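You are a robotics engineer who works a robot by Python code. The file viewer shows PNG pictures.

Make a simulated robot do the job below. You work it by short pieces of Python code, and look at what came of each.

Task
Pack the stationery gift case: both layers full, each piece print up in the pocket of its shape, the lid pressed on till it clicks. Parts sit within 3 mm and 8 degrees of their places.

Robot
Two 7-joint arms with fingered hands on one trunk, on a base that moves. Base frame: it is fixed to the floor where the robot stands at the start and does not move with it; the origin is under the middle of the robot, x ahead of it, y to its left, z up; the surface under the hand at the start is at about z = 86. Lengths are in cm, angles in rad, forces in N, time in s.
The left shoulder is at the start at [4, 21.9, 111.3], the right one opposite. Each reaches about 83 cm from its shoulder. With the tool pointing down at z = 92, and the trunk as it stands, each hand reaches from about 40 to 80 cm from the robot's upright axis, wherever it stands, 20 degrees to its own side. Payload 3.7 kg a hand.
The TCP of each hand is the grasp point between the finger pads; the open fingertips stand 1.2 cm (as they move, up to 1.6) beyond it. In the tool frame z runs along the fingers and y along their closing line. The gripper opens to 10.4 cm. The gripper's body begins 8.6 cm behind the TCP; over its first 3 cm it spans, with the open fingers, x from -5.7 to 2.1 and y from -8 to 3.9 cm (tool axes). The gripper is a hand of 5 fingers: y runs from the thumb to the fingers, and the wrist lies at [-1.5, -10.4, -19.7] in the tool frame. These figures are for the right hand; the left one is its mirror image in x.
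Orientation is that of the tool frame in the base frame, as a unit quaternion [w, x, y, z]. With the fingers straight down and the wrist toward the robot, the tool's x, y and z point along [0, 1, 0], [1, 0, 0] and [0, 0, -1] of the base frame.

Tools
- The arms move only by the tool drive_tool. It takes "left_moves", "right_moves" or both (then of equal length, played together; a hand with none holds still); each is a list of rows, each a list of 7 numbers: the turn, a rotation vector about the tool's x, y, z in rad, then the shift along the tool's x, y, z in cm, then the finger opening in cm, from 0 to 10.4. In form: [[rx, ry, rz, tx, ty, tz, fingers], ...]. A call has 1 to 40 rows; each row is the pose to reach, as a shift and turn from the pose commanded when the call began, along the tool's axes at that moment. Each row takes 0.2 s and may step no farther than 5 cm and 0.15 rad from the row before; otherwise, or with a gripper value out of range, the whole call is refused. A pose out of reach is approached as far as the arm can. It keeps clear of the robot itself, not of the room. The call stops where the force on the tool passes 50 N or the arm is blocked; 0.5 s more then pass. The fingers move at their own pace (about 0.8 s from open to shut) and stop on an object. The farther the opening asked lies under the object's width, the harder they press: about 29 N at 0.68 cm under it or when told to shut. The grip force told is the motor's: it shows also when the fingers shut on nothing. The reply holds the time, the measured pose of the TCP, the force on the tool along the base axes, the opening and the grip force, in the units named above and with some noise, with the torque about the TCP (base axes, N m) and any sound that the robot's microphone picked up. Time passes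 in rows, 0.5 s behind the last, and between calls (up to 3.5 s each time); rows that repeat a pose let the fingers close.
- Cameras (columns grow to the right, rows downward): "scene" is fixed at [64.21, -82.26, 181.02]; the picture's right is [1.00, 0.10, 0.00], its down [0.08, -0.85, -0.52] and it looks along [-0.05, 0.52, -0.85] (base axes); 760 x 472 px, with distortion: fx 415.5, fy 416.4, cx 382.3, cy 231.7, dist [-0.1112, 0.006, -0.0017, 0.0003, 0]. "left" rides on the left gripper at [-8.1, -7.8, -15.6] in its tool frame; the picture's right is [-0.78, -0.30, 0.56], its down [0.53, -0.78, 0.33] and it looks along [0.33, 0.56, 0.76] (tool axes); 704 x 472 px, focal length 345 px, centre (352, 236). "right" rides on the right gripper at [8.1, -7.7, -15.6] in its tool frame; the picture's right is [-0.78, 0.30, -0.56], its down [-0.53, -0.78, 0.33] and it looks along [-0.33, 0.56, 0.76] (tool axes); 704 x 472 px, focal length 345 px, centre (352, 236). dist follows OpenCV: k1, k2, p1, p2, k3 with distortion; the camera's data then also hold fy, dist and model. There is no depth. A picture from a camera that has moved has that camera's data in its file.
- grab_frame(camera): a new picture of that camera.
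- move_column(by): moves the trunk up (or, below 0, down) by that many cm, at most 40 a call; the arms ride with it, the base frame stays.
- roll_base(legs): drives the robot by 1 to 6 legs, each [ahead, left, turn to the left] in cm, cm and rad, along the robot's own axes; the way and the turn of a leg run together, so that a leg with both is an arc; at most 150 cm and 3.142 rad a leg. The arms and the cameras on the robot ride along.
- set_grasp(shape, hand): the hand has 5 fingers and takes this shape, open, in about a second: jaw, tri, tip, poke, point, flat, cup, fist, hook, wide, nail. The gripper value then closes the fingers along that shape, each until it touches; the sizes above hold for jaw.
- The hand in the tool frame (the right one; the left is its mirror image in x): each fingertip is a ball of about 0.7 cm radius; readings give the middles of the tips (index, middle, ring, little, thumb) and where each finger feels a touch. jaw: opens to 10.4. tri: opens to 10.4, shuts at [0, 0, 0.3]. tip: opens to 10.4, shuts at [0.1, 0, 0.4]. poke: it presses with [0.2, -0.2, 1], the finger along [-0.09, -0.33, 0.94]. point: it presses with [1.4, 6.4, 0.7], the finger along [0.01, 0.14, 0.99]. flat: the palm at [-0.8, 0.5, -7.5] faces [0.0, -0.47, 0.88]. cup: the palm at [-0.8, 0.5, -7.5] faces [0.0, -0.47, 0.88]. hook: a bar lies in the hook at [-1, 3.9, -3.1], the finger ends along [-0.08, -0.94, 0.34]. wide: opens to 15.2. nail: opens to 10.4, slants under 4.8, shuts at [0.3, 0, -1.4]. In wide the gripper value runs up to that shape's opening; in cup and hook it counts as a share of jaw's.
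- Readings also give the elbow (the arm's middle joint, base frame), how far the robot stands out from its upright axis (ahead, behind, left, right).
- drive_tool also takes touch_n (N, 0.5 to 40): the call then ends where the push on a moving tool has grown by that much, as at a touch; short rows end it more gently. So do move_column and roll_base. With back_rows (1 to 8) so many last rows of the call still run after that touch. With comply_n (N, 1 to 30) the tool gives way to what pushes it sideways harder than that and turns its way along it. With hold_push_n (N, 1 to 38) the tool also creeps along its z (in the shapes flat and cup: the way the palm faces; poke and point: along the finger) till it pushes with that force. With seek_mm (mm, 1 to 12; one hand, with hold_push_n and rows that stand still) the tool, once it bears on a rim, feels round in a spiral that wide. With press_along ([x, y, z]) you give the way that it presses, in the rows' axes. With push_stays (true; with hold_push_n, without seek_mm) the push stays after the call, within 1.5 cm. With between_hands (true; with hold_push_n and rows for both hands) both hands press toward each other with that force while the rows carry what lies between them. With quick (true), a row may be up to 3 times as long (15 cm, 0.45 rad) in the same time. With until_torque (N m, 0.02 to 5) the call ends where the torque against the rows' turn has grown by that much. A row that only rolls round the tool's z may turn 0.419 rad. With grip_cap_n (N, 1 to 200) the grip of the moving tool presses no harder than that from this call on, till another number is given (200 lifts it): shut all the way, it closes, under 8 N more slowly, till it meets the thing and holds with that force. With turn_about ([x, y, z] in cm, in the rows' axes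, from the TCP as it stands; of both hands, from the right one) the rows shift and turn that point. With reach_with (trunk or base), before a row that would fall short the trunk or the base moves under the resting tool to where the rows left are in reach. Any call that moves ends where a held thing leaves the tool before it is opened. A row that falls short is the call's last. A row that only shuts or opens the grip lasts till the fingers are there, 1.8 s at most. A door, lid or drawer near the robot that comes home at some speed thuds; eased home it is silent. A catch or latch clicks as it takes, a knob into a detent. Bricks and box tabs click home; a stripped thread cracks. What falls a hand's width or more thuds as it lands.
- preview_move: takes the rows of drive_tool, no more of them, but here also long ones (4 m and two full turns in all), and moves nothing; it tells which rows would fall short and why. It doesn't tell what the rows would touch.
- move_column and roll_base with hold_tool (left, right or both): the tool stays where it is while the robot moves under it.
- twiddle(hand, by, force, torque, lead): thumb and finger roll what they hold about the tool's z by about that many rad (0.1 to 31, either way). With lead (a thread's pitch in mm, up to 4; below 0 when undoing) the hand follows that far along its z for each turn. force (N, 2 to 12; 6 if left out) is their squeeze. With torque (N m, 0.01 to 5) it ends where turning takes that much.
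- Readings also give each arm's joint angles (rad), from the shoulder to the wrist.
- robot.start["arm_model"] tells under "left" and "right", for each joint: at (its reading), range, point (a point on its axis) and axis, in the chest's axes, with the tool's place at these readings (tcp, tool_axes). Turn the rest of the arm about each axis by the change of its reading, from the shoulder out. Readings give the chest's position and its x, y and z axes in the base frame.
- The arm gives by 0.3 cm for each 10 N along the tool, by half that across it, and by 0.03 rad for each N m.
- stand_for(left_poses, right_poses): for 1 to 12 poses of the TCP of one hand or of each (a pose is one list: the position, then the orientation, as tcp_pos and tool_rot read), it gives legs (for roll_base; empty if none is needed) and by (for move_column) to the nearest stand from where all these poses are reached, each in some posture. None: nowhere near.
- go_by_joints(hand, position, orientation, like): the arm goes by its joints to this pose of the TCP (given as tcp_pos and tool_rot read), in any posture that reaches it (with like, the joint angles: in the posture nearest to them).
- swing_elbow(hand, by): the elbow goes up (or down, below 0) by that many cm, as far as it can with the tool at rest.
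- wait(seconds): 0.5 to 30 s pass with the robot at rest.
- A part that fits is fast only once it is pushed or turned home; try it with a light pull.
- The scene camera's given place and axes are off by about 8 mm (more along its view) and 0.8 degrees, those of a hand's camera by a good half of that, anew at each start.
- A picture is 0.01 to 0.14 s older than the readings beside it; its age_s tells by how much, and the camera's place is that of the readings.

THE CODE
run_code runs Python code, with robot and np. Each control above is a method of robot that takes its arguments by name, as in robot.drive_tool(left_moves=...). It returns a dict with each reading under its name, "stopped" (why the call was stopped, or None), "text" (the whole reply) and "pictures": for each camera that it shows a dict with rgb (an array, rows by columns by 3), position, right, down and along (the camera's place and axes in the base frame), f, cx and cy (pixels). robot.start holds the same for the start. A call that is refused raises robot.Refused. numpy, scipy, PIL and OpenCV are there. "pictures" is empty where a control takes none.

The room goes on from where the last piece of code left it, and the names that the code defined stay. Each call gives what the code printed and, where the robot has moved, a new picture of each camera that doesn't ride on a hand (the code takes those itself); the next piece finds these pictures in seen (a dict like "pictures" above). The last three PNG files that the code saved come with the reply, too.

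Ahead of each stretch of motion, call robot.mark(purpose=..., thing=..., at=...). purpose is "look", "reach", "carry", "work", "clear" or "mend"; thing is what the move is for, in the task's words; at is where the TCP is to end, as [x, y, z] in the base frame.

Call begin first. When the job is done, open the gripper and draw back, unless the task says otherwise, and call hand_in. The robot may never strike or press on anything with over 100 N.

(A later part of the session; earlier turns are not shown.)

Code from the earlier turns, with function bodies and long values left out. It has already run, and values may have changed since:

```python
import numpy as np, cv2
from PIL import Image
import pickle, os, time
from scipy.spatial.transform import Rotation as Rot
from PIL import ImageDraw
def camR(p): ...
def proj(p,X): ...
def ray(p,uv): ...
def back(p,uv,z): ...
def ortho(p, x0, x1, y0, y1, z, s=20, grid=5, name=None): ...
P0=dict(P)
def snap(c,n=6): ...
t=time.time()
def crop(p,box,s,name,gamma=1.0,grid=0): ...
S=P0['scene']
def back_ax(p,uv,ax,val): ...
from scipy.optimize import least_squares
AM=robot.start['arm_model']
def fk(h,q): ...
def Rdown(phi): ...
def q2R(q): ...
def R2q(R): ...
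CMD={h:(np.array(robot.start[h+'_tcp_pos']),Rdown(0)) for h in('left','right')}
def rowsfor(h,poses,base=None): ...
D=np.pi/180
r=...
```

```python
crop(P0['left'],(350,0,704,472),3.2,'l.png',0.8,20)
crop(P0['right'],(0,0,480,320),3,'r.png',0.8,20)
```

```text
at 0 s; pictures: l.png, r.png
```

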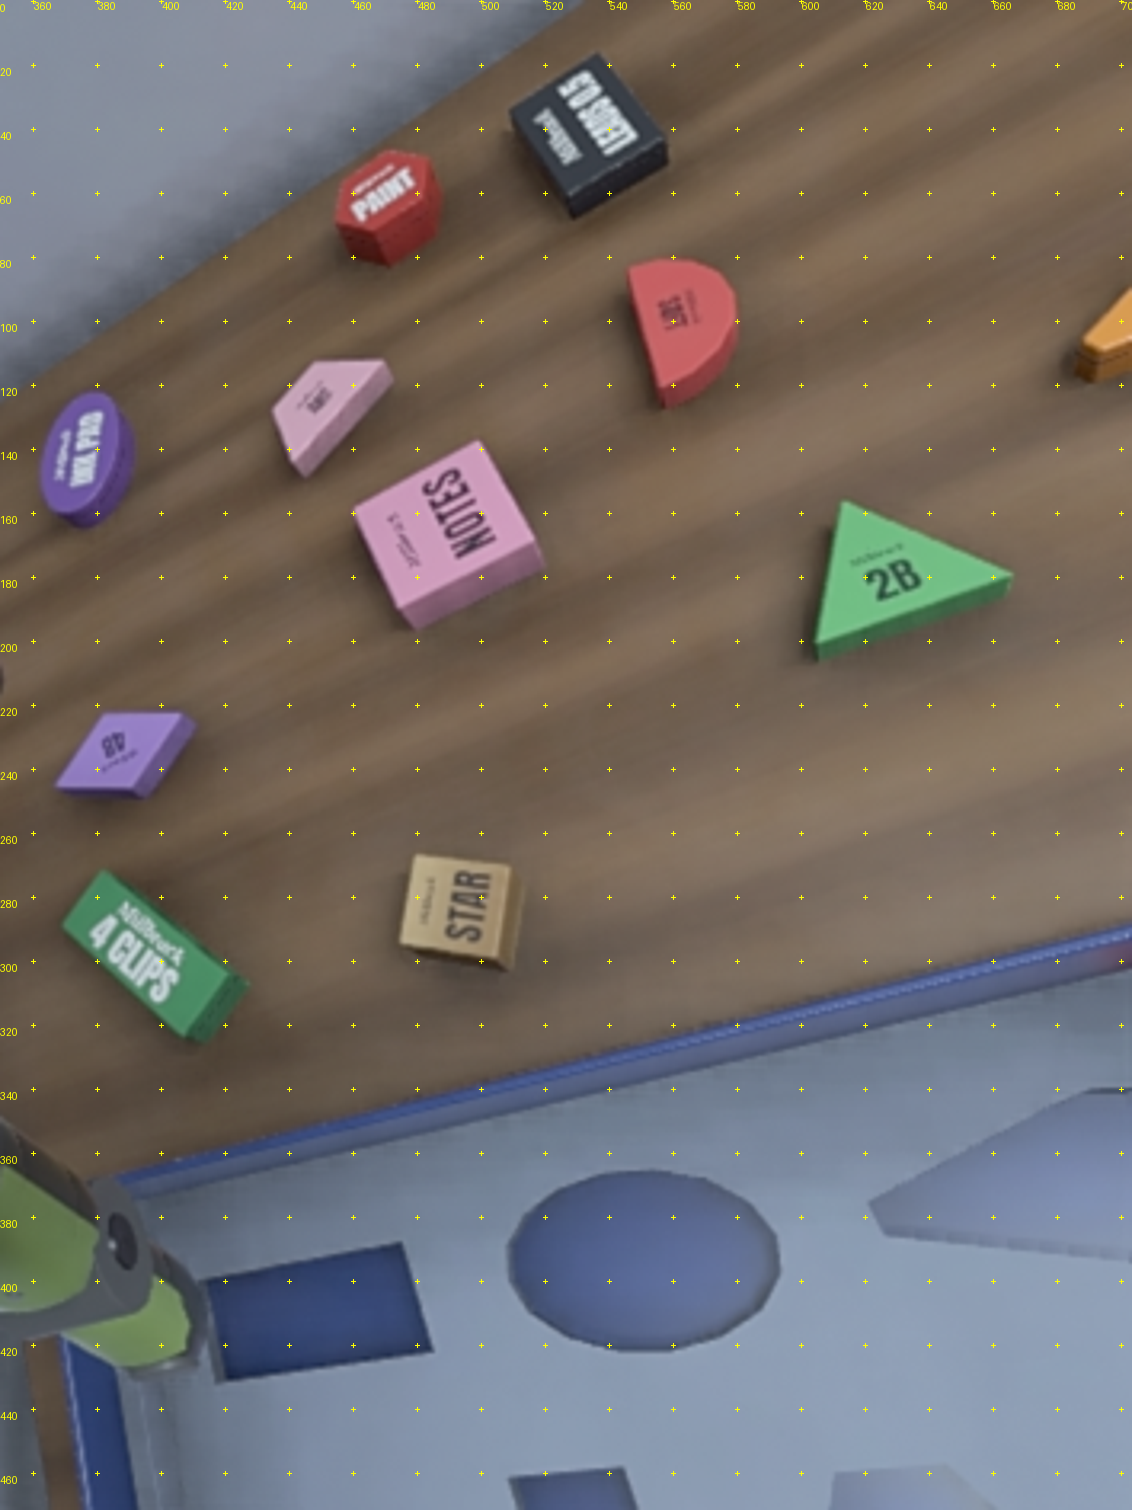

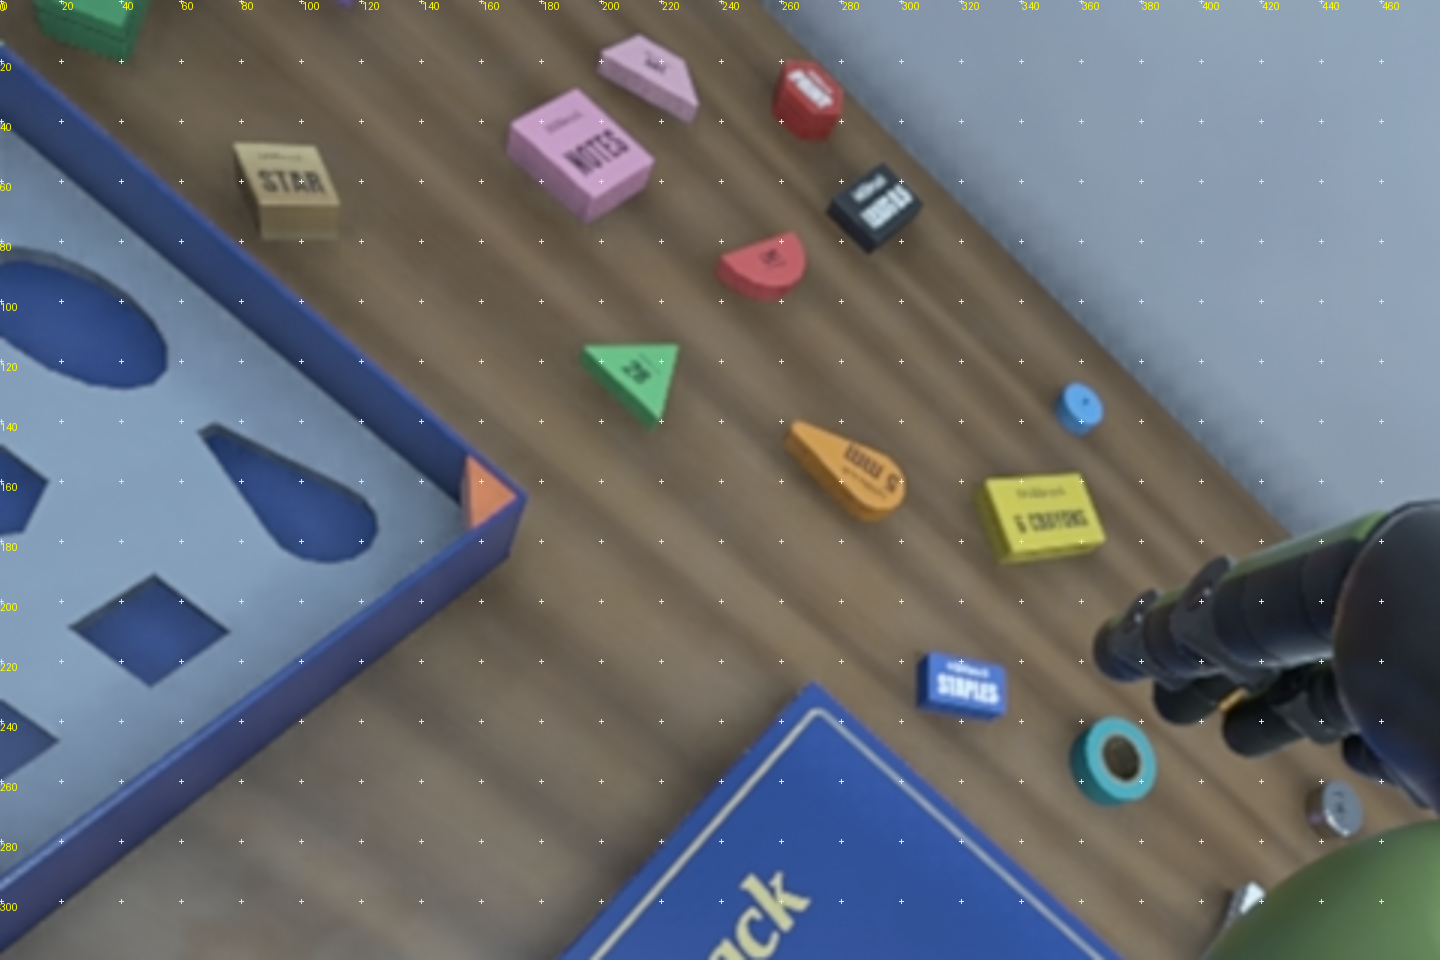

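```python
CAL={c:np.zeros(6) for c in('scene','left','right')}
def corr(v,cal=None,dv=None):
    cal=CAL[v['cam']] if cal is None else cal
    dv=v.get('dv',np.zeros(6)) if dv is None else dv
    R=v['R0']; d=cal+dv
    R2=R@Rot.from_rotvec(d[:3]).as_matrix()
    o={k:v[k] for k in('rgb','f','cx','cy','fy','dist') if k in v}
    o.update(position=v['position']+R@d[3:],right=R2[:,0],down=R2[:,1],along=R2[:,2]); return o
def mkview(p,cam,tag):
    v=dict(p); v['cam']=cam; v['tag']=tag
    U,_,Vt=np.linalg.svd(camR(p)); v['R0']=U@Vt; v['dv']=np.zeros(6); return v
V={c+'0':mkview(P0[c],c,c+'0') for c in P0}
L=lambda x,y:(350+x/3.2-.5,y/3.2-.5); Rr=lambda x,y:(x/3-.5,y/3-.5); Sc=lambda x,y:(200+x/4-.5,70+y/4-.5); R2x=lambda x,y:(x/2-.5,y/2-.5)
pts={
'triA':(L(817,643),Rr(584,346),Sc(831,443)),'triB':(L(844,500),Rr(678,345),Sc(874,482)),'triC':(L(1013,574),Rr(659,415),Sc(813,491)),
'b_triA':(L(816,660),Rr(581,358),None),'b_triC':(L(1010,591),Rr(653,429),Sc(813,498)),
'n1':(L(353,509),Rr(577,89),Sc(1006,360)),'n2':(L(480,440),Rr(655,160),Sc(1001,408)),'n3':(L(537,541),Rr(584,199),Sc(933,402)),'n4':(L(398,606),Rr(510,124),Sc(941,355)),
'b_n4':(L(415,629),Rr(506,149),None),'b_n3':(L(545,566),Rr(585,222),Sc(933,421)),
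's1':(L(400,943),Rr(234,143),Sc(808,289)),'s2':(L(415,855),Rr(317,146),Sc(838,308)),'s3':(L(511,866),Rr(339,204),None),'s4':(L(498,960),Rr(255,204),None),
't1':(L(292,459),Rr(601,51),Sc(1054,365)),'t2':(L(273,409),Rr(639,35),Sc(1091,370)),'t3':(L(315,361),Rr(685,62),Sc(1105,396)),'t4':(L(385,360),Rr(699,102),None),
'l1':(L(510,111),Rr(884,164),Sc(1176,520)),'l2':(L(598,53),Rr(921,201),None),'l3':(L(667,137),Rr(870,236),None),'l4':(L(568,200),Rr(832,199),Sc(1096,510)),
'h1':(L(627,268),Rr(795,232),Sc(1036,499)),'h2':(L(660,390),Rr(722,256),Sc(965,473)),
'p1':(L(868,1203),Rr(215,423),None),'p2':(L(886,1235),Rr(199,432),None),
'c1':(None,Rr(986,479),Sc(941,684)),'c2':(None,Rr(1080,474),Sc(1018,757)),'c3':(None,Rr(1105,538),Sc(968,793)),'c4':(None,Rr(1010,554),Sc(892,722)),
'lid1':(None,Rr(813,681),Sc(684,619)),'lid2':(None,R2x(768,658),Sc(574,923)),'lid3':(None,R2x(112,935),Sc(260,512)),
'case1':(None,Rr(526,497),Sc(688,430)),'b_case1':(None,Rr(508,555),Sc(683,472)),'case2':(L(115,1177),None,Sc(785,145)),
'clip1':(L(103,869),None,Sc(824,224)),'clip2':(L(62,925),None,None),
'b_corner':((313,152),None,Sc(1258,231)),
'pk1':(L(403,1242),None,Sc(722,253)),'pk2':(L(433,1351),None,Sc(686,249)),
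}
del pts['clip1'],pts['clip2']
names=list(pts); cams=['left','right','scene']
X0=np.array([back(V[cams[[i for i in range(3) if pts[n][i] is not None][0]]+'0'],np.array([u for u in pts[n] if u is not None][0]),87.5) for n in names])
def res(x):
    r=[]; X=x[19:].reshape(-1,3)
    for i,c in enumerate(cams):
        cal=x[6*i:6*i+6]; p=corr(V[c+'0'],cal)
        for j,n in enumerate(names):
            if pts[n][i] is not None: r+=list((proj(p,X[j])-pts[n][i])/0.6)
        k=1.7 if c=='scene' else 1
        r+=list(cal[:3]/(0.005*k))+list(cal[3:]/(0.3*k))
    for j,n in enumerate(names):
        if n.startswith('b_'): r.append((X[j,2]-x[18])/0.02)
    r.append((x[18]-86)/0.5)
    return np.array(r)
s=least_squares(res,np.r_[np.zeros(18),86,X0.ravel()],loss='soft_l1')
for i,c in enumerate(cams): CAL[c]=s.x[6*i:6*i+6].copy(); print(c,CAL[c].round(4))
print('table',s.x[18],np.sqrt(np.mean(s.fun**2)))
for n,X in zip(names,s.x[19:].reshape(-1,3)): print(n,X.round(2))
```

```text
left [ 0.0023 -0.0097 -0.0076 -0.1686  0.1145 -0.1471]
right [-0.0045 -0.0039  0.0033 -0.1142  0.0846  0.8813]
scene [-0.0049  0.0129  0.0029  0.1261  0.1693 -0.1675]
table 86.5891409656139 0.8377008663210406
triA [65.97 -8.85 87.63]
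triB [ 69.22 -11.79  87.66]
triC [ 65.03 -13.08  87.73]
b_triA [65.99 -8.81 86.59]
b_triC [ 65.06 -13.14  86.59]
n1 [78.17 -1.13 88.44]
n2 [77.58 -5.65 88.41]
n3 [73.02 -5.   88.3 ]
n4 [73.74 -0.52 88.34]
b_n4 [73.77 -0.53 86.59]
b_n3 [73.14 -4.97 86.59]
s1 [63.74  4.78 88.48]
s2 [65.91  3.08 88.52]
s3 [64.22  0.97 88.47]
s4 [62.01  2.67 88.4 ]
t1 [81.95 -0.39 88.07]
t2 [84.58 -0.88 88.16]
t3 [85.52 -3.12 87.94]
t4 [83.25 -5.03 88.18]
l1 [ 90.11 -13.86  87.71]
l2 [ 89.11 -16.83  88.17]
l3 [ 83.36 -15.8   88.59]
l4 [ 84.71 -12.93  87.62]
h1 [ 80.52 -12.52  87.73]
h2 [ 75.7  -10.62  87.7 ]
p1 [53.58 -1.6  87.23]
p2 [52.89 -1.52 87.33]
c1 [ 74.19 -28.04  87.92]
c2 [ 79.16 -32.97  87.97]
c3 [ 75.98 -35.91  88.15]
c4 [ 71.02 -31.14  87.68]
lid1 [ 57.13 -25.02  88.41]
lid2 [ 52.6  -46.9   88.57]
lid3 [ 27.12 -19.22  88.52]
case1 [ 55.88 -11.66  90.9 ]
b_case1 [ 55.54 -11.81  86.59]
case2 [59.9  13.36 94.41]
b_corner [98.38 16.97 86.59]
pk1 [56.59  8.93 87.38]
pk2 [53.92  9.62 86.87]
at 0 s; pictures: none, as the robot has not moved
```

```python
for k in ['case2','b_corner','l3']: pts.pop(k)
names=list(pts)
X0=np.array([back(V[cams[[i for i in range(3) if pts[n][i] is not None][0]]+'0'],np.array([u for u in pts[n] if u is not None][0]),87.5) for n in names])
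s=least_squares(res,np.r_[np.zeros(18),86,X0.ravel()],loss='soft_l1')
for i,c in enumerate(cams): CAL[c]=s.x[6*i:6*i+6].copy(); print(c,CAL[c].round(4))
print('table',s.x[18],np.sqrt(np.mean(s.fun**2)))
for n,X in zip(names,s.x[19:].reshape(-1,3)): print(n,X.round(2),end='; ')
ortho(corr(V['scene0']),30,62,-14,24,87.2,s=32,grid=2,name='a.png')
ortho(corr(V['scene0']),26,78,-76,-42,87.6,s=26,grid=2,name='b.png')
ortho(corr(V['scene0']),56,96,-50,18,88,s=22,grid=2,name='c.png')
```

```text
left [ 0.0007 -0.0027 -0.0099 -0.1038  0.1846 -0.1023]
right [-0.0095 -0.0045  0.0022 -0.0571  0.0758  0.8756]
scene [-0.0068  0.0098  0.0106  0.1793  0.0231 -0.2218]
table 86.61112096829488 0.719326833072867
triA [65.76 -9.03 87.6 ]; triB [ 69.   -11.98  87.61]; triC [ 64.82 -13.26  87.72]; b_triA [65.75 -9.   86.61]; b_triC [ 64.83 -13.32  86.61]; n1 [77.99 -1.33 88.26]; n2 [77.38 -5.85 88.27]; n3 [72.83 -5.2  88.19]; n4 [73.53 -0.72 88.23]; b_n4 [73.46 -0.76 86.61]; b_n3 [72.85 -5.18 86.61]; s1 [63.51  4.55 88.48]; s2 [65.69  2.87 88.48]; s3 [63.99  0.76 88.45]; s4 [61.78  2.45 88.4 ]; t1 [81.78 -0.59 87.86]; t2 [84.43 -1.08 87.92]; t3 [85.36 -3.33 87.71]; t4 [83.06 -5.23 88.  ]; l1 [ 89.94 -14.07  87.52]; l2 [ 88.96 -17.04  87.98]; l4 [ 84.53 -13.14  87.45]; h1 [ 80.33 -12.73  87.58]; h2 [ 75.5  -10.82  87.59]; p1 [53.38 -1.8  87.28]; p2 [52.69 -1.72 87.39]; c1 [ 73.92 -28.2   87.86]; c2 [ 78.88 -33.15  87.88]; c3 [ 75.69 -36.07  88.1 ]; c4 [ 70.74 -31.3   87.65]; lid1 [ 56.87 -25.15  88.49]; lid2 [ 52.3  -46.95  88.7 ]; lid3 [ 27.01 -19.31  88.96]; case1 [ 55.69 -11.81  90.91]; b_case1 [ 55.33 -11.96  86.61]; pk1 [56.38  8.66 87.47]; pk2 [53.72  9.31 87.05];
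at 0 s; pictures: a.png, b.png, c.png
```

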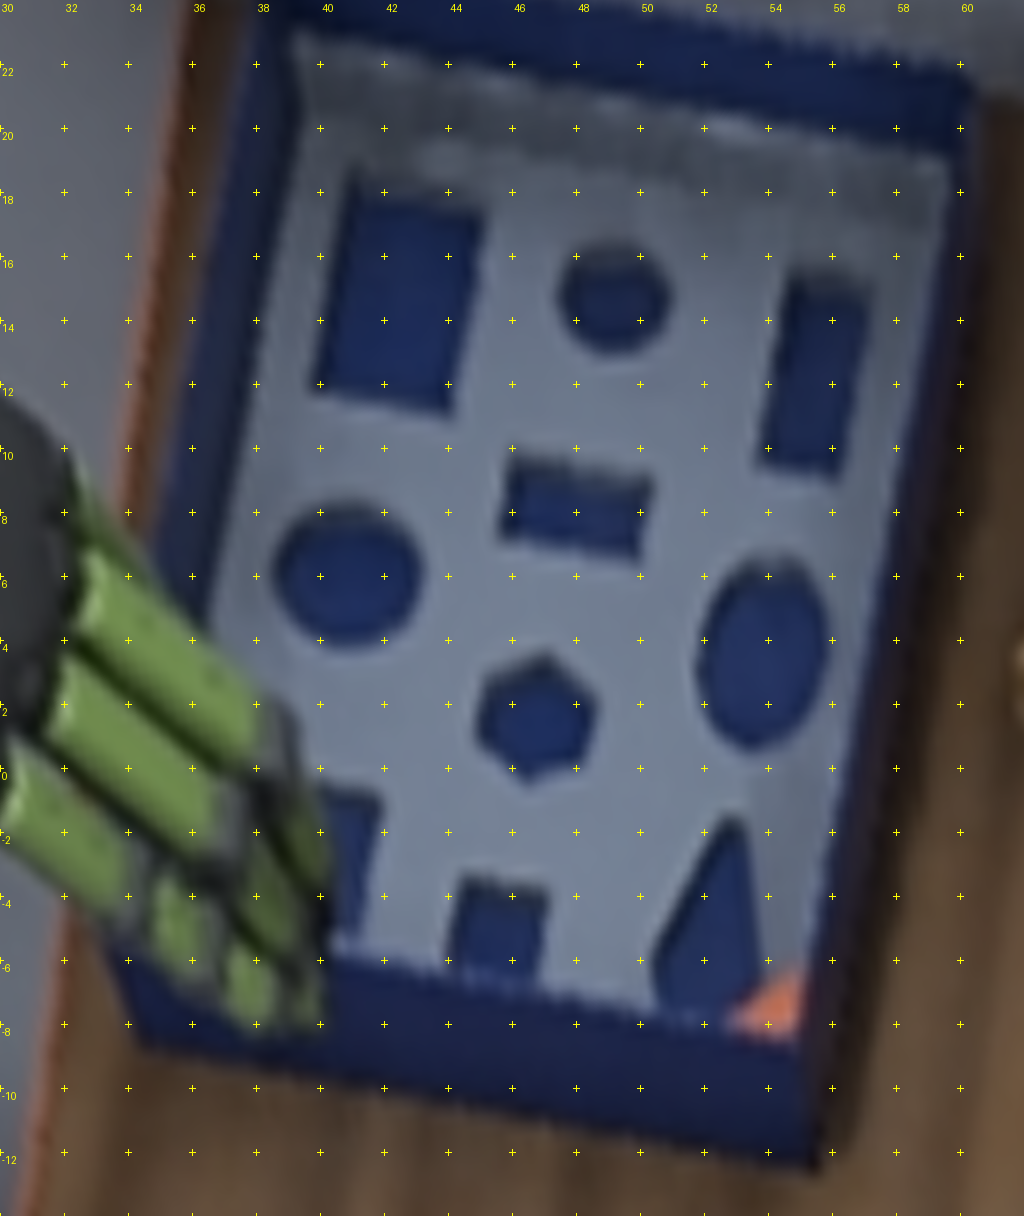

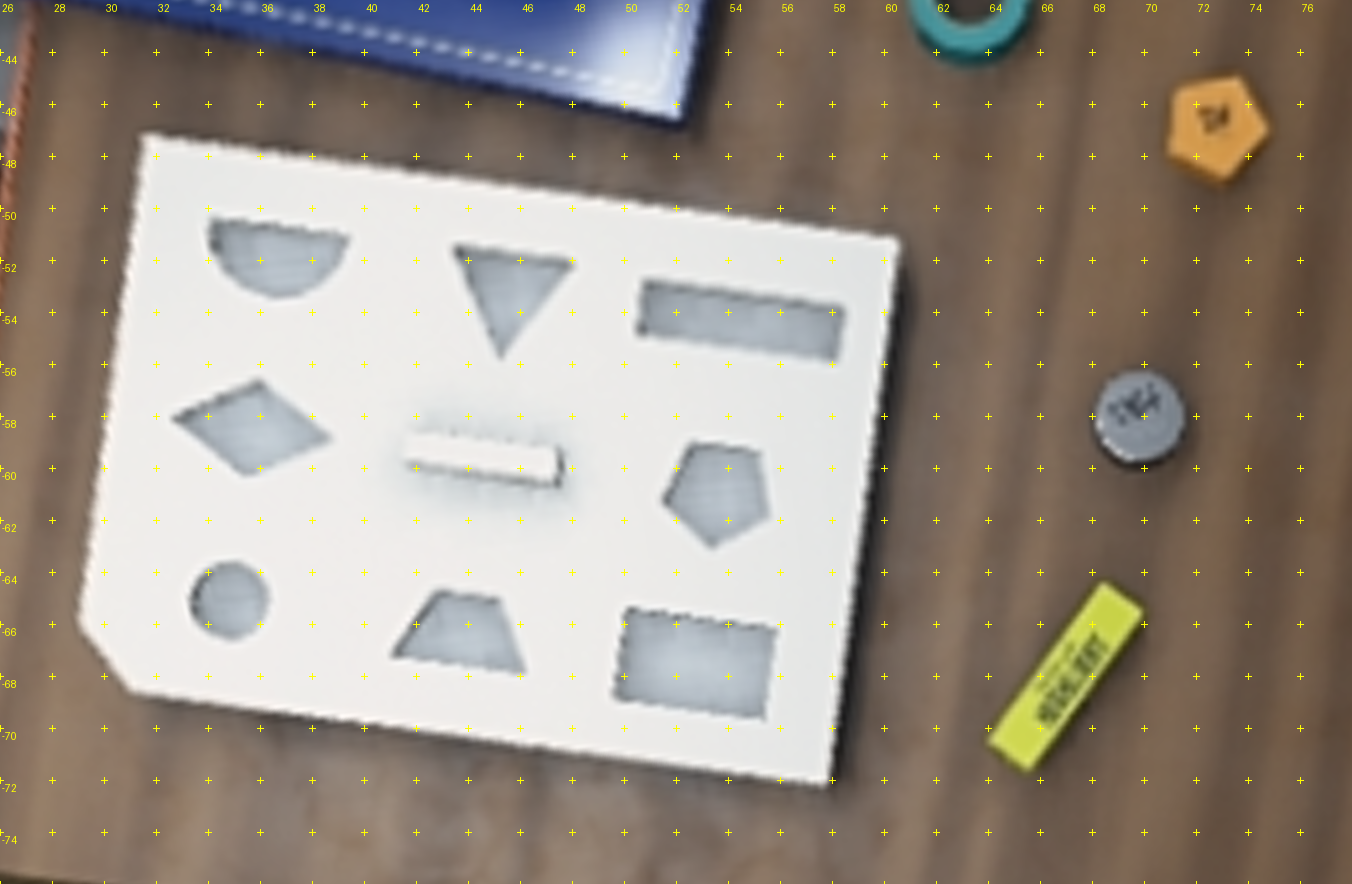

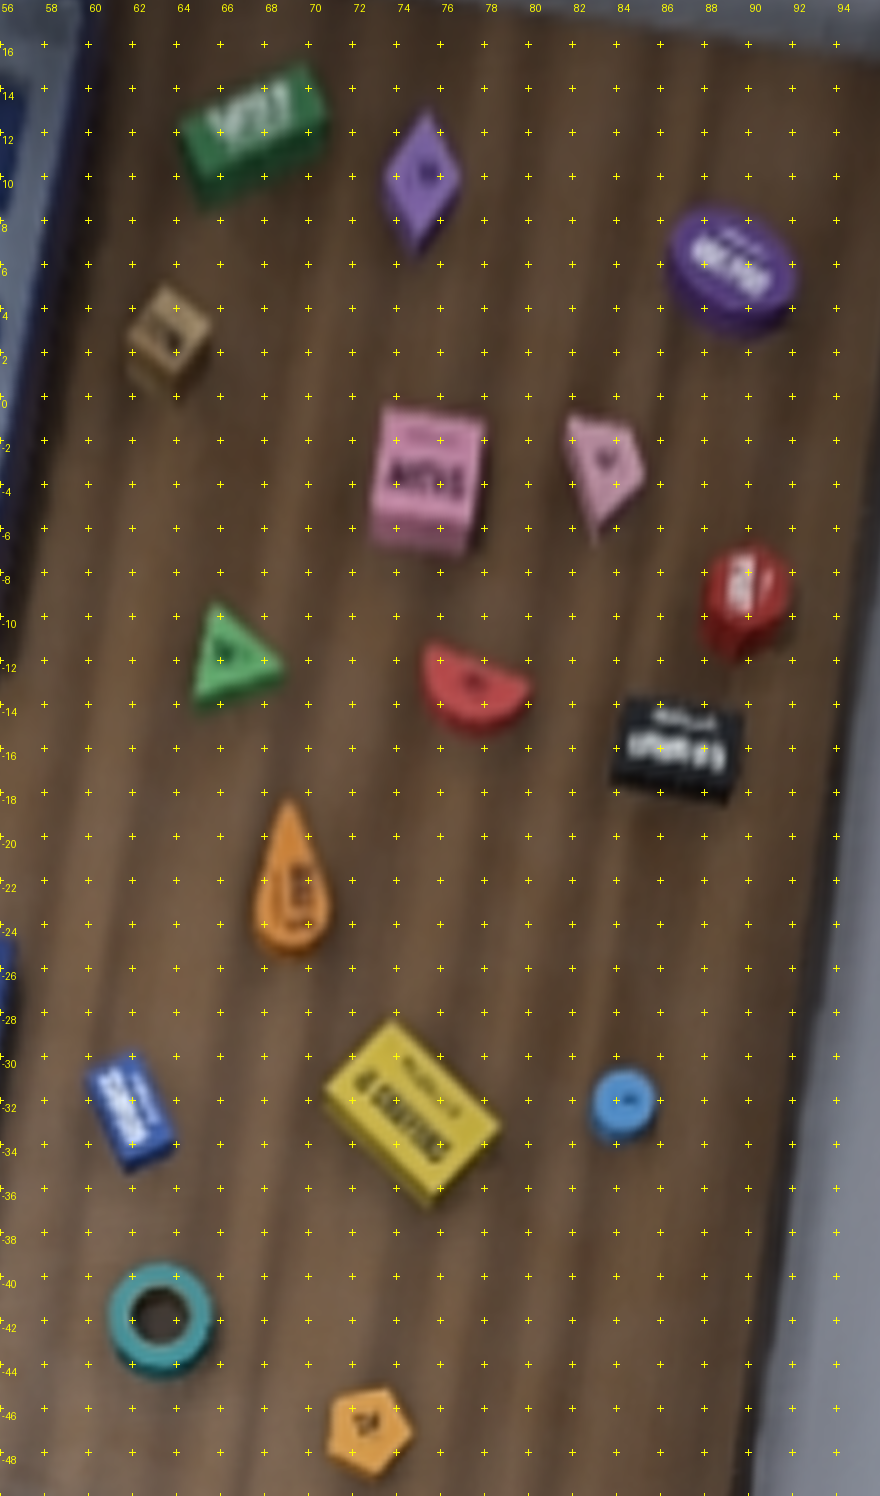

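```python
src=r'''
from scipy.ndimage import map_coordinates, gaussian_filter1d
PR={}      # all scalar parameters by name
PRI={}     # priors: name -> (mean, sigma)
OBJ={}
def shape_pts(kind,s):
    if kind=='rect':
        a,b=s[0]/2,s[1]/2; return np.array([[a,-b],[a,b],[-a,b],[-a,-b]])
    if kind=='sq':
        a=s[0]/2; return np.array([[a,-a],[a,a],[-a,a],[-a,-a]])
    if kind in('n3','n5','n6'):
        n=int(kind[1]); t=np.arange(n)*2*np.pi/n; return s[0]*np.stack([np.cos(t),np.sin(t)],1)
    if kind=='circ':
        t=np.arange(36)*2*np.pi/36; return s[0]*np.stack([np.cos(t),np.sin(t)],1)
    if kind=='ell':
        t=np.arange(40)*2*np.pi/40; return np.stack([s[0]*np.cos(t),s[1]*np.sin(t)],1)
    if kind=='dia': return np.array([[s[0],0],[0,s[1]],[-s[0],0],[0,-s[1]]])
    if kind=='trap':   # +x: toward the short side
        a,b,h=s[0]/2,s[1]/2,s[2]/2; return np.array([[-h,-a],[h,-b],[h,b],[-h,a]])
    if kind=='half':   # +x: toward the bulge; origin half way
        t=np.linspace(-np.pi/2,np.pi/2,19); return np.stack([s[1]*np.cos(t)-s[1]/2,s[0]*np.sin(t)],1)
    if kind=='tear':   # origin: centre of the round end; +x: toward the tip
        r,Lx,w=s; a=np.arctan2(w/2,Lx)+np.arccos(r/np.hypot(Lx,w/2)); t=np.linspace(a,2*np.pi-a,19)
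        return np.vstack([[[Lx,-w/2],[Lx,w/2]],r*np.stack([np.cos(t),np.sin(t)],1)])
    if kind=='tray':
        a,b,c=s[0]/2,s[1]/2,s[2]; return np.array([[a,-b],[a,b],[-a,b],[-a,-b+c],[-a+c,-b]])
def offset(P,c):
    if c==0: return P
    e=np.roll(P,-1,0)-P; n=np.stack([e[:,1],-e[:,0]],1); n/=np.linalg.norm(n,axis=1)[:,None]
    m=np.roll(n,1,0); return P+c*(n+m)/(1+(n*m).sum(1))[:,None]
def R2(t): c,s=np.cos(t),np.sin(t); return np.array([[c,-s],[s,c]])
def ev(e,pr):
    if isinstance(e,str): return -pr[e[1:]] if e[0]=='-' else pr[e]
    if isinstance(e,(list,tuple)): return sum(ev(k,pr) for k in e)
    return e
def keys_of(e):
    if isinstance(e,str): return [e.lstrip('-')]
    if isinstance(e,(list,tuple)): return [k for x in e for k in keys_of(x)]
    return []
def okeys(o):
    return list(dict.fromkeys(keys_of([o['x'],o['y'],o['th'],o['zt'],o['zb'],o['s'],o.get('off',0)])+(keys_of(list(o['par'])) if 'par' in o else [])))
def opose(o,pr=None):
    pr=pr or PR; c=np.array([ev(o['x'],pr),ev(o['y'],pr)]); th=ev(o['th'],pr)
    if 'par' in o:
        px,py,pt=[ev(k,pr) for k in o['par']]; c=np.array([px,py])+R2(pt)@c; th=th+pt
    return c,th
def outline(o,pr=None):
    pr=pr or PR; c,th=opose(o,pr)
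    P=offset(shape_pts(o['kind'],[ev(k,pr) for k in o['s']]),ev(o.get('off',0),pr))
    return P@R2(th).T+c, ev(o['zt'],pr), ev(o['zb'],pr)
def sample3d(o,ei,fr,lv,pr=None):
    P,zt,zb=outline(o,pr); Q=np.roll(P,-1,0)
    xy=P[ei]+(Q[ei]-P[ei])*fr[:,None]; return np.c_[xy,np.where(lv==0,zt,zb)]
def hits(X,C,P,zt,zb):
    d=C-X; lo=np.full(len(X),1e-3); hi=np.ones(len(X))
    e=np.roll(P,-1,0)-P; n=np.stack([e[:,1],-e[:,0]],1); n/=np.linalg.norm(n,axis=1)[:,None]
    N=np.vstack([np.c_[n,np.zeros(len(n))],[0,0,1],[0,0,-1]]); b=np.r_[(n*P).sum(1),zt,-zb]
    num=b[None]-X@N.T; den=d@N.T
    with np.errstate(divide='ignore',invalid='ignore'): t=num/den
    lo=np.maximum(lo,np.where(den<0,t,-np.inf).max(1)); hi=np.minimum(hi,np.where(den>0,t,np.inf).min(1))
    return lo<hi
def case_walls():
    P,zt,zb=outline(OBJ['case']); Pi=offset(P,-0.3)
    return [(np.array([P[i],P[(i+1)%4],Pi[(i+1)%4],Pi[i]]),zt,zb) for i in range(4)]
def occluders(v,but):
    out=[]
    for n in v['objs']:
        o=OBJ[n]
        if n==but or o.get('hole') or n in('case','casein','tray','lid'): continue
        P,zt,zb=outline(o); out.append((offset(P,0.12),zt+0.08,zb))
    if 'case' in OBJ and but not in('case','casein'): out+=[(offset(P,0.1),zt+0.1,zb) for P,zt,zb in case_walls()]
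    return out
def measure(v,n,rad=2.5,step_px=3.0,minc=3.0):
    o=OBJ[n]; p=corr(v); C=p['position']; P,zt,zb=outline(o); Q=np.roll(P,-1,0)
    if ((np.c_[P,np.full(len(P),zt)]-C)@p['along']).min()<3: return None
    U=proj(p,np.c_[P,np.full(len(P),zt)]); Lp=np.linalg.norm(np.roll(U,-1,0)-U,axis=1); Lw=np.linalg.norm(Q-P,axis=1)
    ei=[];fr=[]
    for i in range(len(P)):
        if Lw[i]<0.55: ei.append(i); fr.append(.5); continue
        k=int(np.clip((Lp[i]-4)/step_px,1,o.get('maxn',14))); m=min(0.35,max(2.2/Lp[i],0.25/Lw[i]))
        f=np.linspace(m,1-m,k) if k>1 else [.5]
        ei+=[i]*k; fr+=list(f)
    ei=np.array(ei); fr=np.array(fr)
    e=(Q-P)[ei]; e/=np.linalg.norm(e,axis=1)[:,None]; nw=np.stack([e[:,1],-e[:,0]],1)
    Xt=sample3d(o,ei,fr,np.zeros(len(ei))); Xb=sample3d(o,ei,fr,np.ones(len(ei)))
    ut=proj(p,Xt); ub=proj(p,Xb)
    def nrm(X):
        u=proj(p,X); t=proj(p,X+np.c_[e,np.zeros(len(e))]*0.05)-u; t/=np.linalg.norm(t,axis=1)[:,None]
        nn=np.stack([t[:,1],-t[:,0]],1); w=proj(p,X+np.c_[nw,np.zeros(len(e))]*0.05)-u
        return nn*np.sign((nn*w).sum(1))[:,None]
    nt=nrm(Xt); nb=nrm(Xb); wid=((ub-ut)*nt).sum(1)
    if o.get('hole'):
        ut_ok=(wid>=0)|(wid<-3.5); ub_ok=(wid<-3.5)&o.get('usebottom',True)
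    else:
        ut_ok=(wid<=0.3)|(wid>3.5); ub_ok=(wid>1.0)&o.get('usebottom',True)
        if o.get('toponly'): ut_ok[:]=True
    ei2=np.r_[ei[ut_ok],ei[ub_ok]]; fr2=np.r_[fr[ut_ok],fr[ub_ok]]; lv=np.r_[np.zeros(ut_ok.sum()),np.ones(ub_ok.sum())]
    X=np.vstack([Xt[ut_ok],Xb[ub_ok]]); u=np.vstack([ut[ut_ok],ub[ub_ok]]); nn=np.vstack([nt[ut_ok],nb[ub_ok]]); wd=np.abs(np.r_[wid[ut_ok],wid[ub_ok]])
    front=np.r_[wid[ut_ok],wid[ub_ok]]*(-1 if o.get('hole') else 1)>3.5
    H,W=v['rgb'].shape[:2]
    ok=(u[:,0]>rad+3)&(u[:,0]<W-rad-4)&(u[:,1]>rad+3)&(u[:,1]<H-rad-4)
    if ok.sum()<4: return None
    if o.get('hole'):  # the pocket's floor edge must be seen through its mouth
        t=(zt-X[:,2])/(C[2]-X[:,2]); Y=X[:,:2]+(C[:2]-X[:,:2])*t[:,None]
        ee=Q-P; n2=np.stack([ee[:,1],-ee[:,0]],1); n2/=np.linalg.norm(n2,axis=1)[:,None]
        ok&=(lv==0)|(((Y@n2.T)-(n2*P).sum(1)).max(1)<-0.08)
    for Po,a,b in occluders(v,n):
        if ok.any(): ok&=~hits(X,C,Po,a,b)
    if 'mask' in v:
        ui=np.clip(np.round(u).astype(int),0,[W-1,H-1]); ok&=v['mask'][ui[:,1],ui[:,0]]==0
    if ok.sum()<4: return None
    ei2,fr2,lv,u,nn,wd,front=[a[ok] for a in(ei2,fr2,lv,u,nn,wd,front)]
    if 'f32' not in v: v['f32']=v['rgb'].astype(np.float32)
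    ts=np.arange(-rad-2,rad+2.01,0.25); tg=np.stack([-nn[:,1],nn[:,0]],1)
    prof=0
    for a in(-1,0,1):
        q=(u[:,None]+nn[:,None]*ts[None,:,None]+tg[:,None]*a*0.9).astype(np.float32)
        prof=prof+cv2.remap(v['f32'],q[...,0],q[...,1],cv2.INTER_CUBIC)/3
    g=np.linalg.norm(gaussian_filter1d(prof,2.2,axis=1,order=1),axis=2)*4
    pk=(g[:,1:-1]>=g[:,:-2])&(g[:,1:-1]>g[:,2:]); tt=ts[1:-1]
    lim=np.where(front,np.minimum(rad,wd*0.55),rad)
    sc=np.where(pk&(np.abs(tt)[None]<=lim[:,None]),np.sqrt(g[:,1:-1])*np.exp(-0.5*(tt/(0.8*rad))**2),0)
    j=sc.argmax(1)+1; r=np.arange(len(j)); gm=g[r,j]
    good=(sc.max(1)>0)&(gm>minc)
    den=g[r,j-1]-2*gm+g[r,j+1]; dt=np.where(np.abs(den)>1e-9,0.5*(g[r,j-1]-g[r,j+1])/np.where(np.abs(den)>1e-9,den,1),0)
    um=u+nn*(ts[j]+0.25*dt)[:,None]
    if good.sum()<4: return None
    w=np.clip(gm/12,0.3,1)*np.where(lv==1,0.6,1)
    return dict(v=v,n=n,ei=ei2[good],fr=fr2[good],lv=lv[good],u=um[good],nn=nn[good],w=w[good])
def mres(m,pr=None,p=None):
    p=p or corr(m['v']); return ((proj(p,sample3d(OBJ[m['n']],m['ei'],m['fr'],m['lv'],pr))-m['u'])*m['nn']).sum(1)
SIGV=np.array([0.0008]*3+[0.03]*3)
def solve(ms,free,cams=(),views=(),it=4,sig=0.5,extra=(),cov=False):
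    free=list(free); idx={k:i for i,k in enumerate(free)}; N=len(free); ci={}; vi={}
    for c in cams: ci[c]=N; N+=6
    for v in views: vi[v['tag']]=N; N+=6
    for _ in range(it):
        Hs=np.eye(N)*1e-2; b=np.zeros(N); pc={}
        for m in ms:
            v=m['v']; o=OBJ[m['n']]
            if v['tag'] not in pc:
                p=corr(v); ps=None
                if v['cam'] in ci or v['tag'] in vi:
                    ps=[corr(v,dv=v['dv']+np.eye(6)[k]*1e-4) for k in range(6)]
                pc[v['tag']]=(p,ps)
            p,ps=pc[v['tag']]
            X=sample3d(o,m['ei'],m['fr'],m['lv']); r0=((proj(p,X)-m['u'])*m['nn']).sum(1); J=[];I=[]
            for k in okeys(o):
                if k in idx:
                    PR[k]+=1e-4; J.append((mres(m,None,p)-r0)/1e-4); PR[k]-=1e-4; I.append(idx[k])
            if ps:
                Jc=[(((proj(q,X)-m['u'])*m['nn']).sum(1)-r0)/1e-4 for q in ps]
                if v['cam'] in ci: J+=Jc; I+=list(range(ci[v['cam']],ci[v['cam']]+6))
                if v['tag'] in vi: J+=Jc; I+=list(range(vi[v['tag']],vi[v['tag']]+6))
            if not J: continue
            J=np.array(J).T; w=m['w']/(1+(r0/sig)**2)/0.6**2*v.get('wt',1)
            Hs[np.ix_(I,I)]+=J.T@(J*w[:,None]); b[I]+=J.T@(w*r0)
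        for k in free:
            if k in PRI: Hs[idx[k],idx[k]]+=1/PRI[k][1]**2; b[idx[k]]+=(PR[k]-PRI[k][0])/PRI[k][1]**2
        for co,val,sg in extra:   # linear constraints
            r=sum(PR[k]*c for k,c in co.items())-val; ks=[k for k in co if k in idx]; I=[idx[k] for k in ks]; J=np.array([co[k] for k in ks],float)
            Hs[np.ix_(I,I)]+=np.outer(J,J)/sg**2; b[I]+=J*r/sg**2
        for c,i in ci.items():
            s=np.array([0.005]*3+[0.3]*3)*(1.7 if c=='scene' else 1); Hs[i:i+6,i:i+6]+=np.diag(1/s**2); b[i:i+6]+=CAL[c]/s**2
        for v in views:
            i=vi[v['tag']]; s=v.get('sig',SIGV); Hs[i:i+6,i:i+6]+=np.diag(1/s**2); b[i:i+6]+=v['dv']/s**2
        d=-np.linalg.solve(Hs,b)
        for k in free: PR[k]+=d[idx[k]]
        for c,i in ci.items(): CAL[c]=CAL[c]+d[i:i+6]
        for v in views: v['dv']=v['dv']+d[vi[v['tag']]:vi[v['tag']]+6]
    if cov:
        sd=np.sqrt(np.diag(np.linalg.inv(Hs))); return {**{k:sd[i] for k,i in idx.items()},**{c:sd[i:i+6] for c,i in ci.items()}}
def meas_all(views,names=None,rad=2.5):
    ms=[]
    for v in views:
        for n in v['objs']:
            if (names is None or n in names) and n not in v.get('skip',()):
                m=measure(v,n,rad)
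                if m: ms.append(m)
    return ms
def overlay(v,box=None,s=2,name=None,names=None,gamma=0.8,ms=None):
    H,W=v['rgb'].shape[:2]; box=box or (0,0,W,H); box=tuple(int(b) for b in box); im=crop(v,box,s,None,gamma); d=ImageDraw.Draw(im); p=corr(v)
    T=lambda u:(u-np.array(box[:2])+.5)*s
    for n in (names or v['objs']):
        P,zt,zb=outline(OBJ[n])
        for z,col in((zb,(255,140,0)),(zt,(0,255,255))):
            X=np.c_[P,np.full(len(P),z)]
            if ((X-p['position'])@p['along']).min()<3: continue
            X=np.vstack([a+(b-a)*np.linspace(0,1,5)[:,None] for a,b in zip(X,np.roll(X,-1,0))])
            u=T(proj(p,X))
            if np.abs(u).max()<1e4 and (z==zt or not OBJ[n].get('hole')): d.line([tuple(a) for a in u],fill=col,width=1)
    for m in ms or []:
        if m['v'] is v:
            for a in T(m['u']): d.ellipse([a[0]-1,a[1]-1,a[0]+1,a[1]+1],fill=(255,0,255))
    if name: im.save(name)
    return im
'''
open('fit.py','w').write(src); exec(src)
def setp(k,val,sg=None):
    PR[k]=float(val)
    if sg: PRI[k]=(float(val),sg)
    return k
setp('zT',86.5,0.5)
PIECES={ # kind, size, x, y, deg, h
'clips':('rect',[6.1,2.4],67.6,12.3,25,1.9),'star':('sq',[2.72],63.74,2.66,-38,1.9),'ink':('ell',[2.9,1.95],89.3,6.0,-30,1.5),
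'notes':('sq',[4.55],75.43,-3.27,-7.8,1.65),'paint':('n6',[1.8],90,-8.9,85,2.2),'tear':('tear',[1.6,4.6,0.5],69.3,-23.0,92,1.5),
'staples':('rect',[4.2,2.4],61.9,-32.3,-62,1.5),'crayons':('rect',[7,4.4],74.8,-32.15,-45,1.4),'tape':('circ',[2.3],63.3,-41.7,0,1.6),'pins':('circ',[1.7],69.8,-58,0,2.0),
'diamond':('dia',[2.9,1.65],75.2,10.0,85,1.1),'trap':('trap',[4.8,2.4,2.4],83.65,-2.55,16,1.2),'tri':('n3',[2.5],66.53,-11.42,-13,1.1),'half':('half',[2.6,2.6],77.45,-13.0,-111.5,1.1),
'leads':('rect',[5.6,3.2],86.8,-15.3,-9,1.2),'disc':('circ',[1.35],84.4,-32,0,1.1),'pent':('n5',[2.0],72.8,-46.8,-2,1.1),'high':('rect',[7.5,1.75],67.0,-68.0,54,1.2)}
for n,(k,sz,x,y,a,h) in PIECES.items():
    OBJ[n]=dict(kind=k,s=[setp(f'{n}.s{i}',q,0.3) for i,q in enumerate(sz)],x=setp(n+'.x',x,2),y=setp(n+'.y',y,2),th=(0 if k=='circ' else setp(n+'.th',a*D,0.3)),zt=['zT',setp(n+'.h',h,0.3)],zb='zT')
setp('case.x',47.2,2);setp('case.y',4.7,2);setp('case.th',-9*D,.1);setp('case.h',4.3,0.5);setp('low.t',0.8,0.3);setp('low.b',0.2,0.2);setp('low.c',0.12,0.1)
setp('tray.x',44.6,2);setp('tray.y',-59.6,2);setp('tray.th',-8*D,.1);setp('up.t',1.0,0.3);setp('up.b',0.3,0.2);setp('up.c',0.12,0.1)
OBJ['case']=dict(kind='rect',s=[setp('case.s0',22,1),setp('case.s1',30,1)],x='case.x',y='case.y',th='case.th',zt=['zT','case.h'],zb='zT',maxn=40)
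OBJ['tray']=dict(kind='tray',s=[setp('tray.s0',29.3,1),setp('tray.s1',21.2,1),setp('tray.s2',2.4,.5)],x='tray.x',y='tray.y',th='tray.th',zt=['zT','up.t'],zb='zT',maxn=40,usebottom=False,toponly=True)
OBJ['lid']=dict(kind='rect',s=[setp('lid.s0',30.4,1),setp('lid.s1',22.4,1)],x=setp('lid.x',39.65,2),y=setp('lid.y',-33.1,2),th=setp('lid.th',-11.3*D,.1),zt=['zT',setp('lid.h',2.0,0.6)],zb='zT',maxn=40,usebottom=False)
POCK={'crayons':(42.4,14.7,90),'pins':(49.2,14.8,0),'clips':(55.4,12.4,90),'staples':(48,8.2,0),'tape':(40.9,6.1,0),'ink':(53.8,3.7,90),'paint':(46.8,1.6,90),'notes':(39.3,-2.9,0),'star':(45.5,-5.1,0),'tear':(52.1,-6.4,90),
'half':(36.5,-52.0,-90),'tri':(45.6,-53.1,-90),'high':(54.5,-54.3,0),'diamond':(35.7,-58.5,0),'pent':(53.6,-60.9,-90),'disc':(34.85,-65.1,0),'trap':(43.8,-66.3,90),'leads':(52.7,-67.5,0)}
LOW=list(POCK)[:10]; UP=list(POCK)[10:]
for n,(x,y,a) in POCK.items():
    par,l=('case','low') if n in LOW else ('tray','up')
    c=R2(-PR[par+'.th'])@(np.array([x,y])-[PR[par+'.x'],PR[par+'.y']])
    OBJ['p_'+n]=dict(kind=OBJ[n]['kind'],s=OBJ[n]['s'],off=l+'.c',x=setp(f'p_{n}.x',c[0],1),y=setp(f'p_{n}.y',c[1],1),th=a*D,par=(par+'.x',par+'.y',par+'.th'),zt=['zT',l+'.t'],zb=['zT',l+'.b'],hole=True)
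for v in V.values(): v['objs']=list(OBJ)
def polymask(v,polys,s=1):
    m=np.zeros(v['rgb'].shape[:2],np.uint8)
    for q in polys: cv2.fillPoly(m,[np.round(np.array(q)/s).astype(np.int32)],1)
    v['mask']=m
polymask(V['left0'],[[(0,570),(440,310),(530,310),(700,390),(715,440),(660,490),(600,510),(700,660),(790,730),(845,810),(835,870),(760,870),(450,720),(280,944),(0,944)]],2)
polymask(V['right0'],[[(1408,550),(1000,320),(900,330),(720,405),(725,460),(790,500),(900,540),(800,600),(740,720),(590,820),(590,905),(700,900),(1040,780),(1130,944),(1408,944)]],2)
polymask(V['scene0'],[[(225,90),(305,125),(326,155),(324,176),(300,176),(225,150)]])
a=overlay(V['scene0'],(220,85,520,440),3.6,'a.png'); overlay(V['left0'],(350,0,704,472),2.6,'b.png'); overlay(V['right0'],(0,0,500,472),2.5,'c.png')
```

```text
at 0 s; pictures: a.png, b.png, c.png
```

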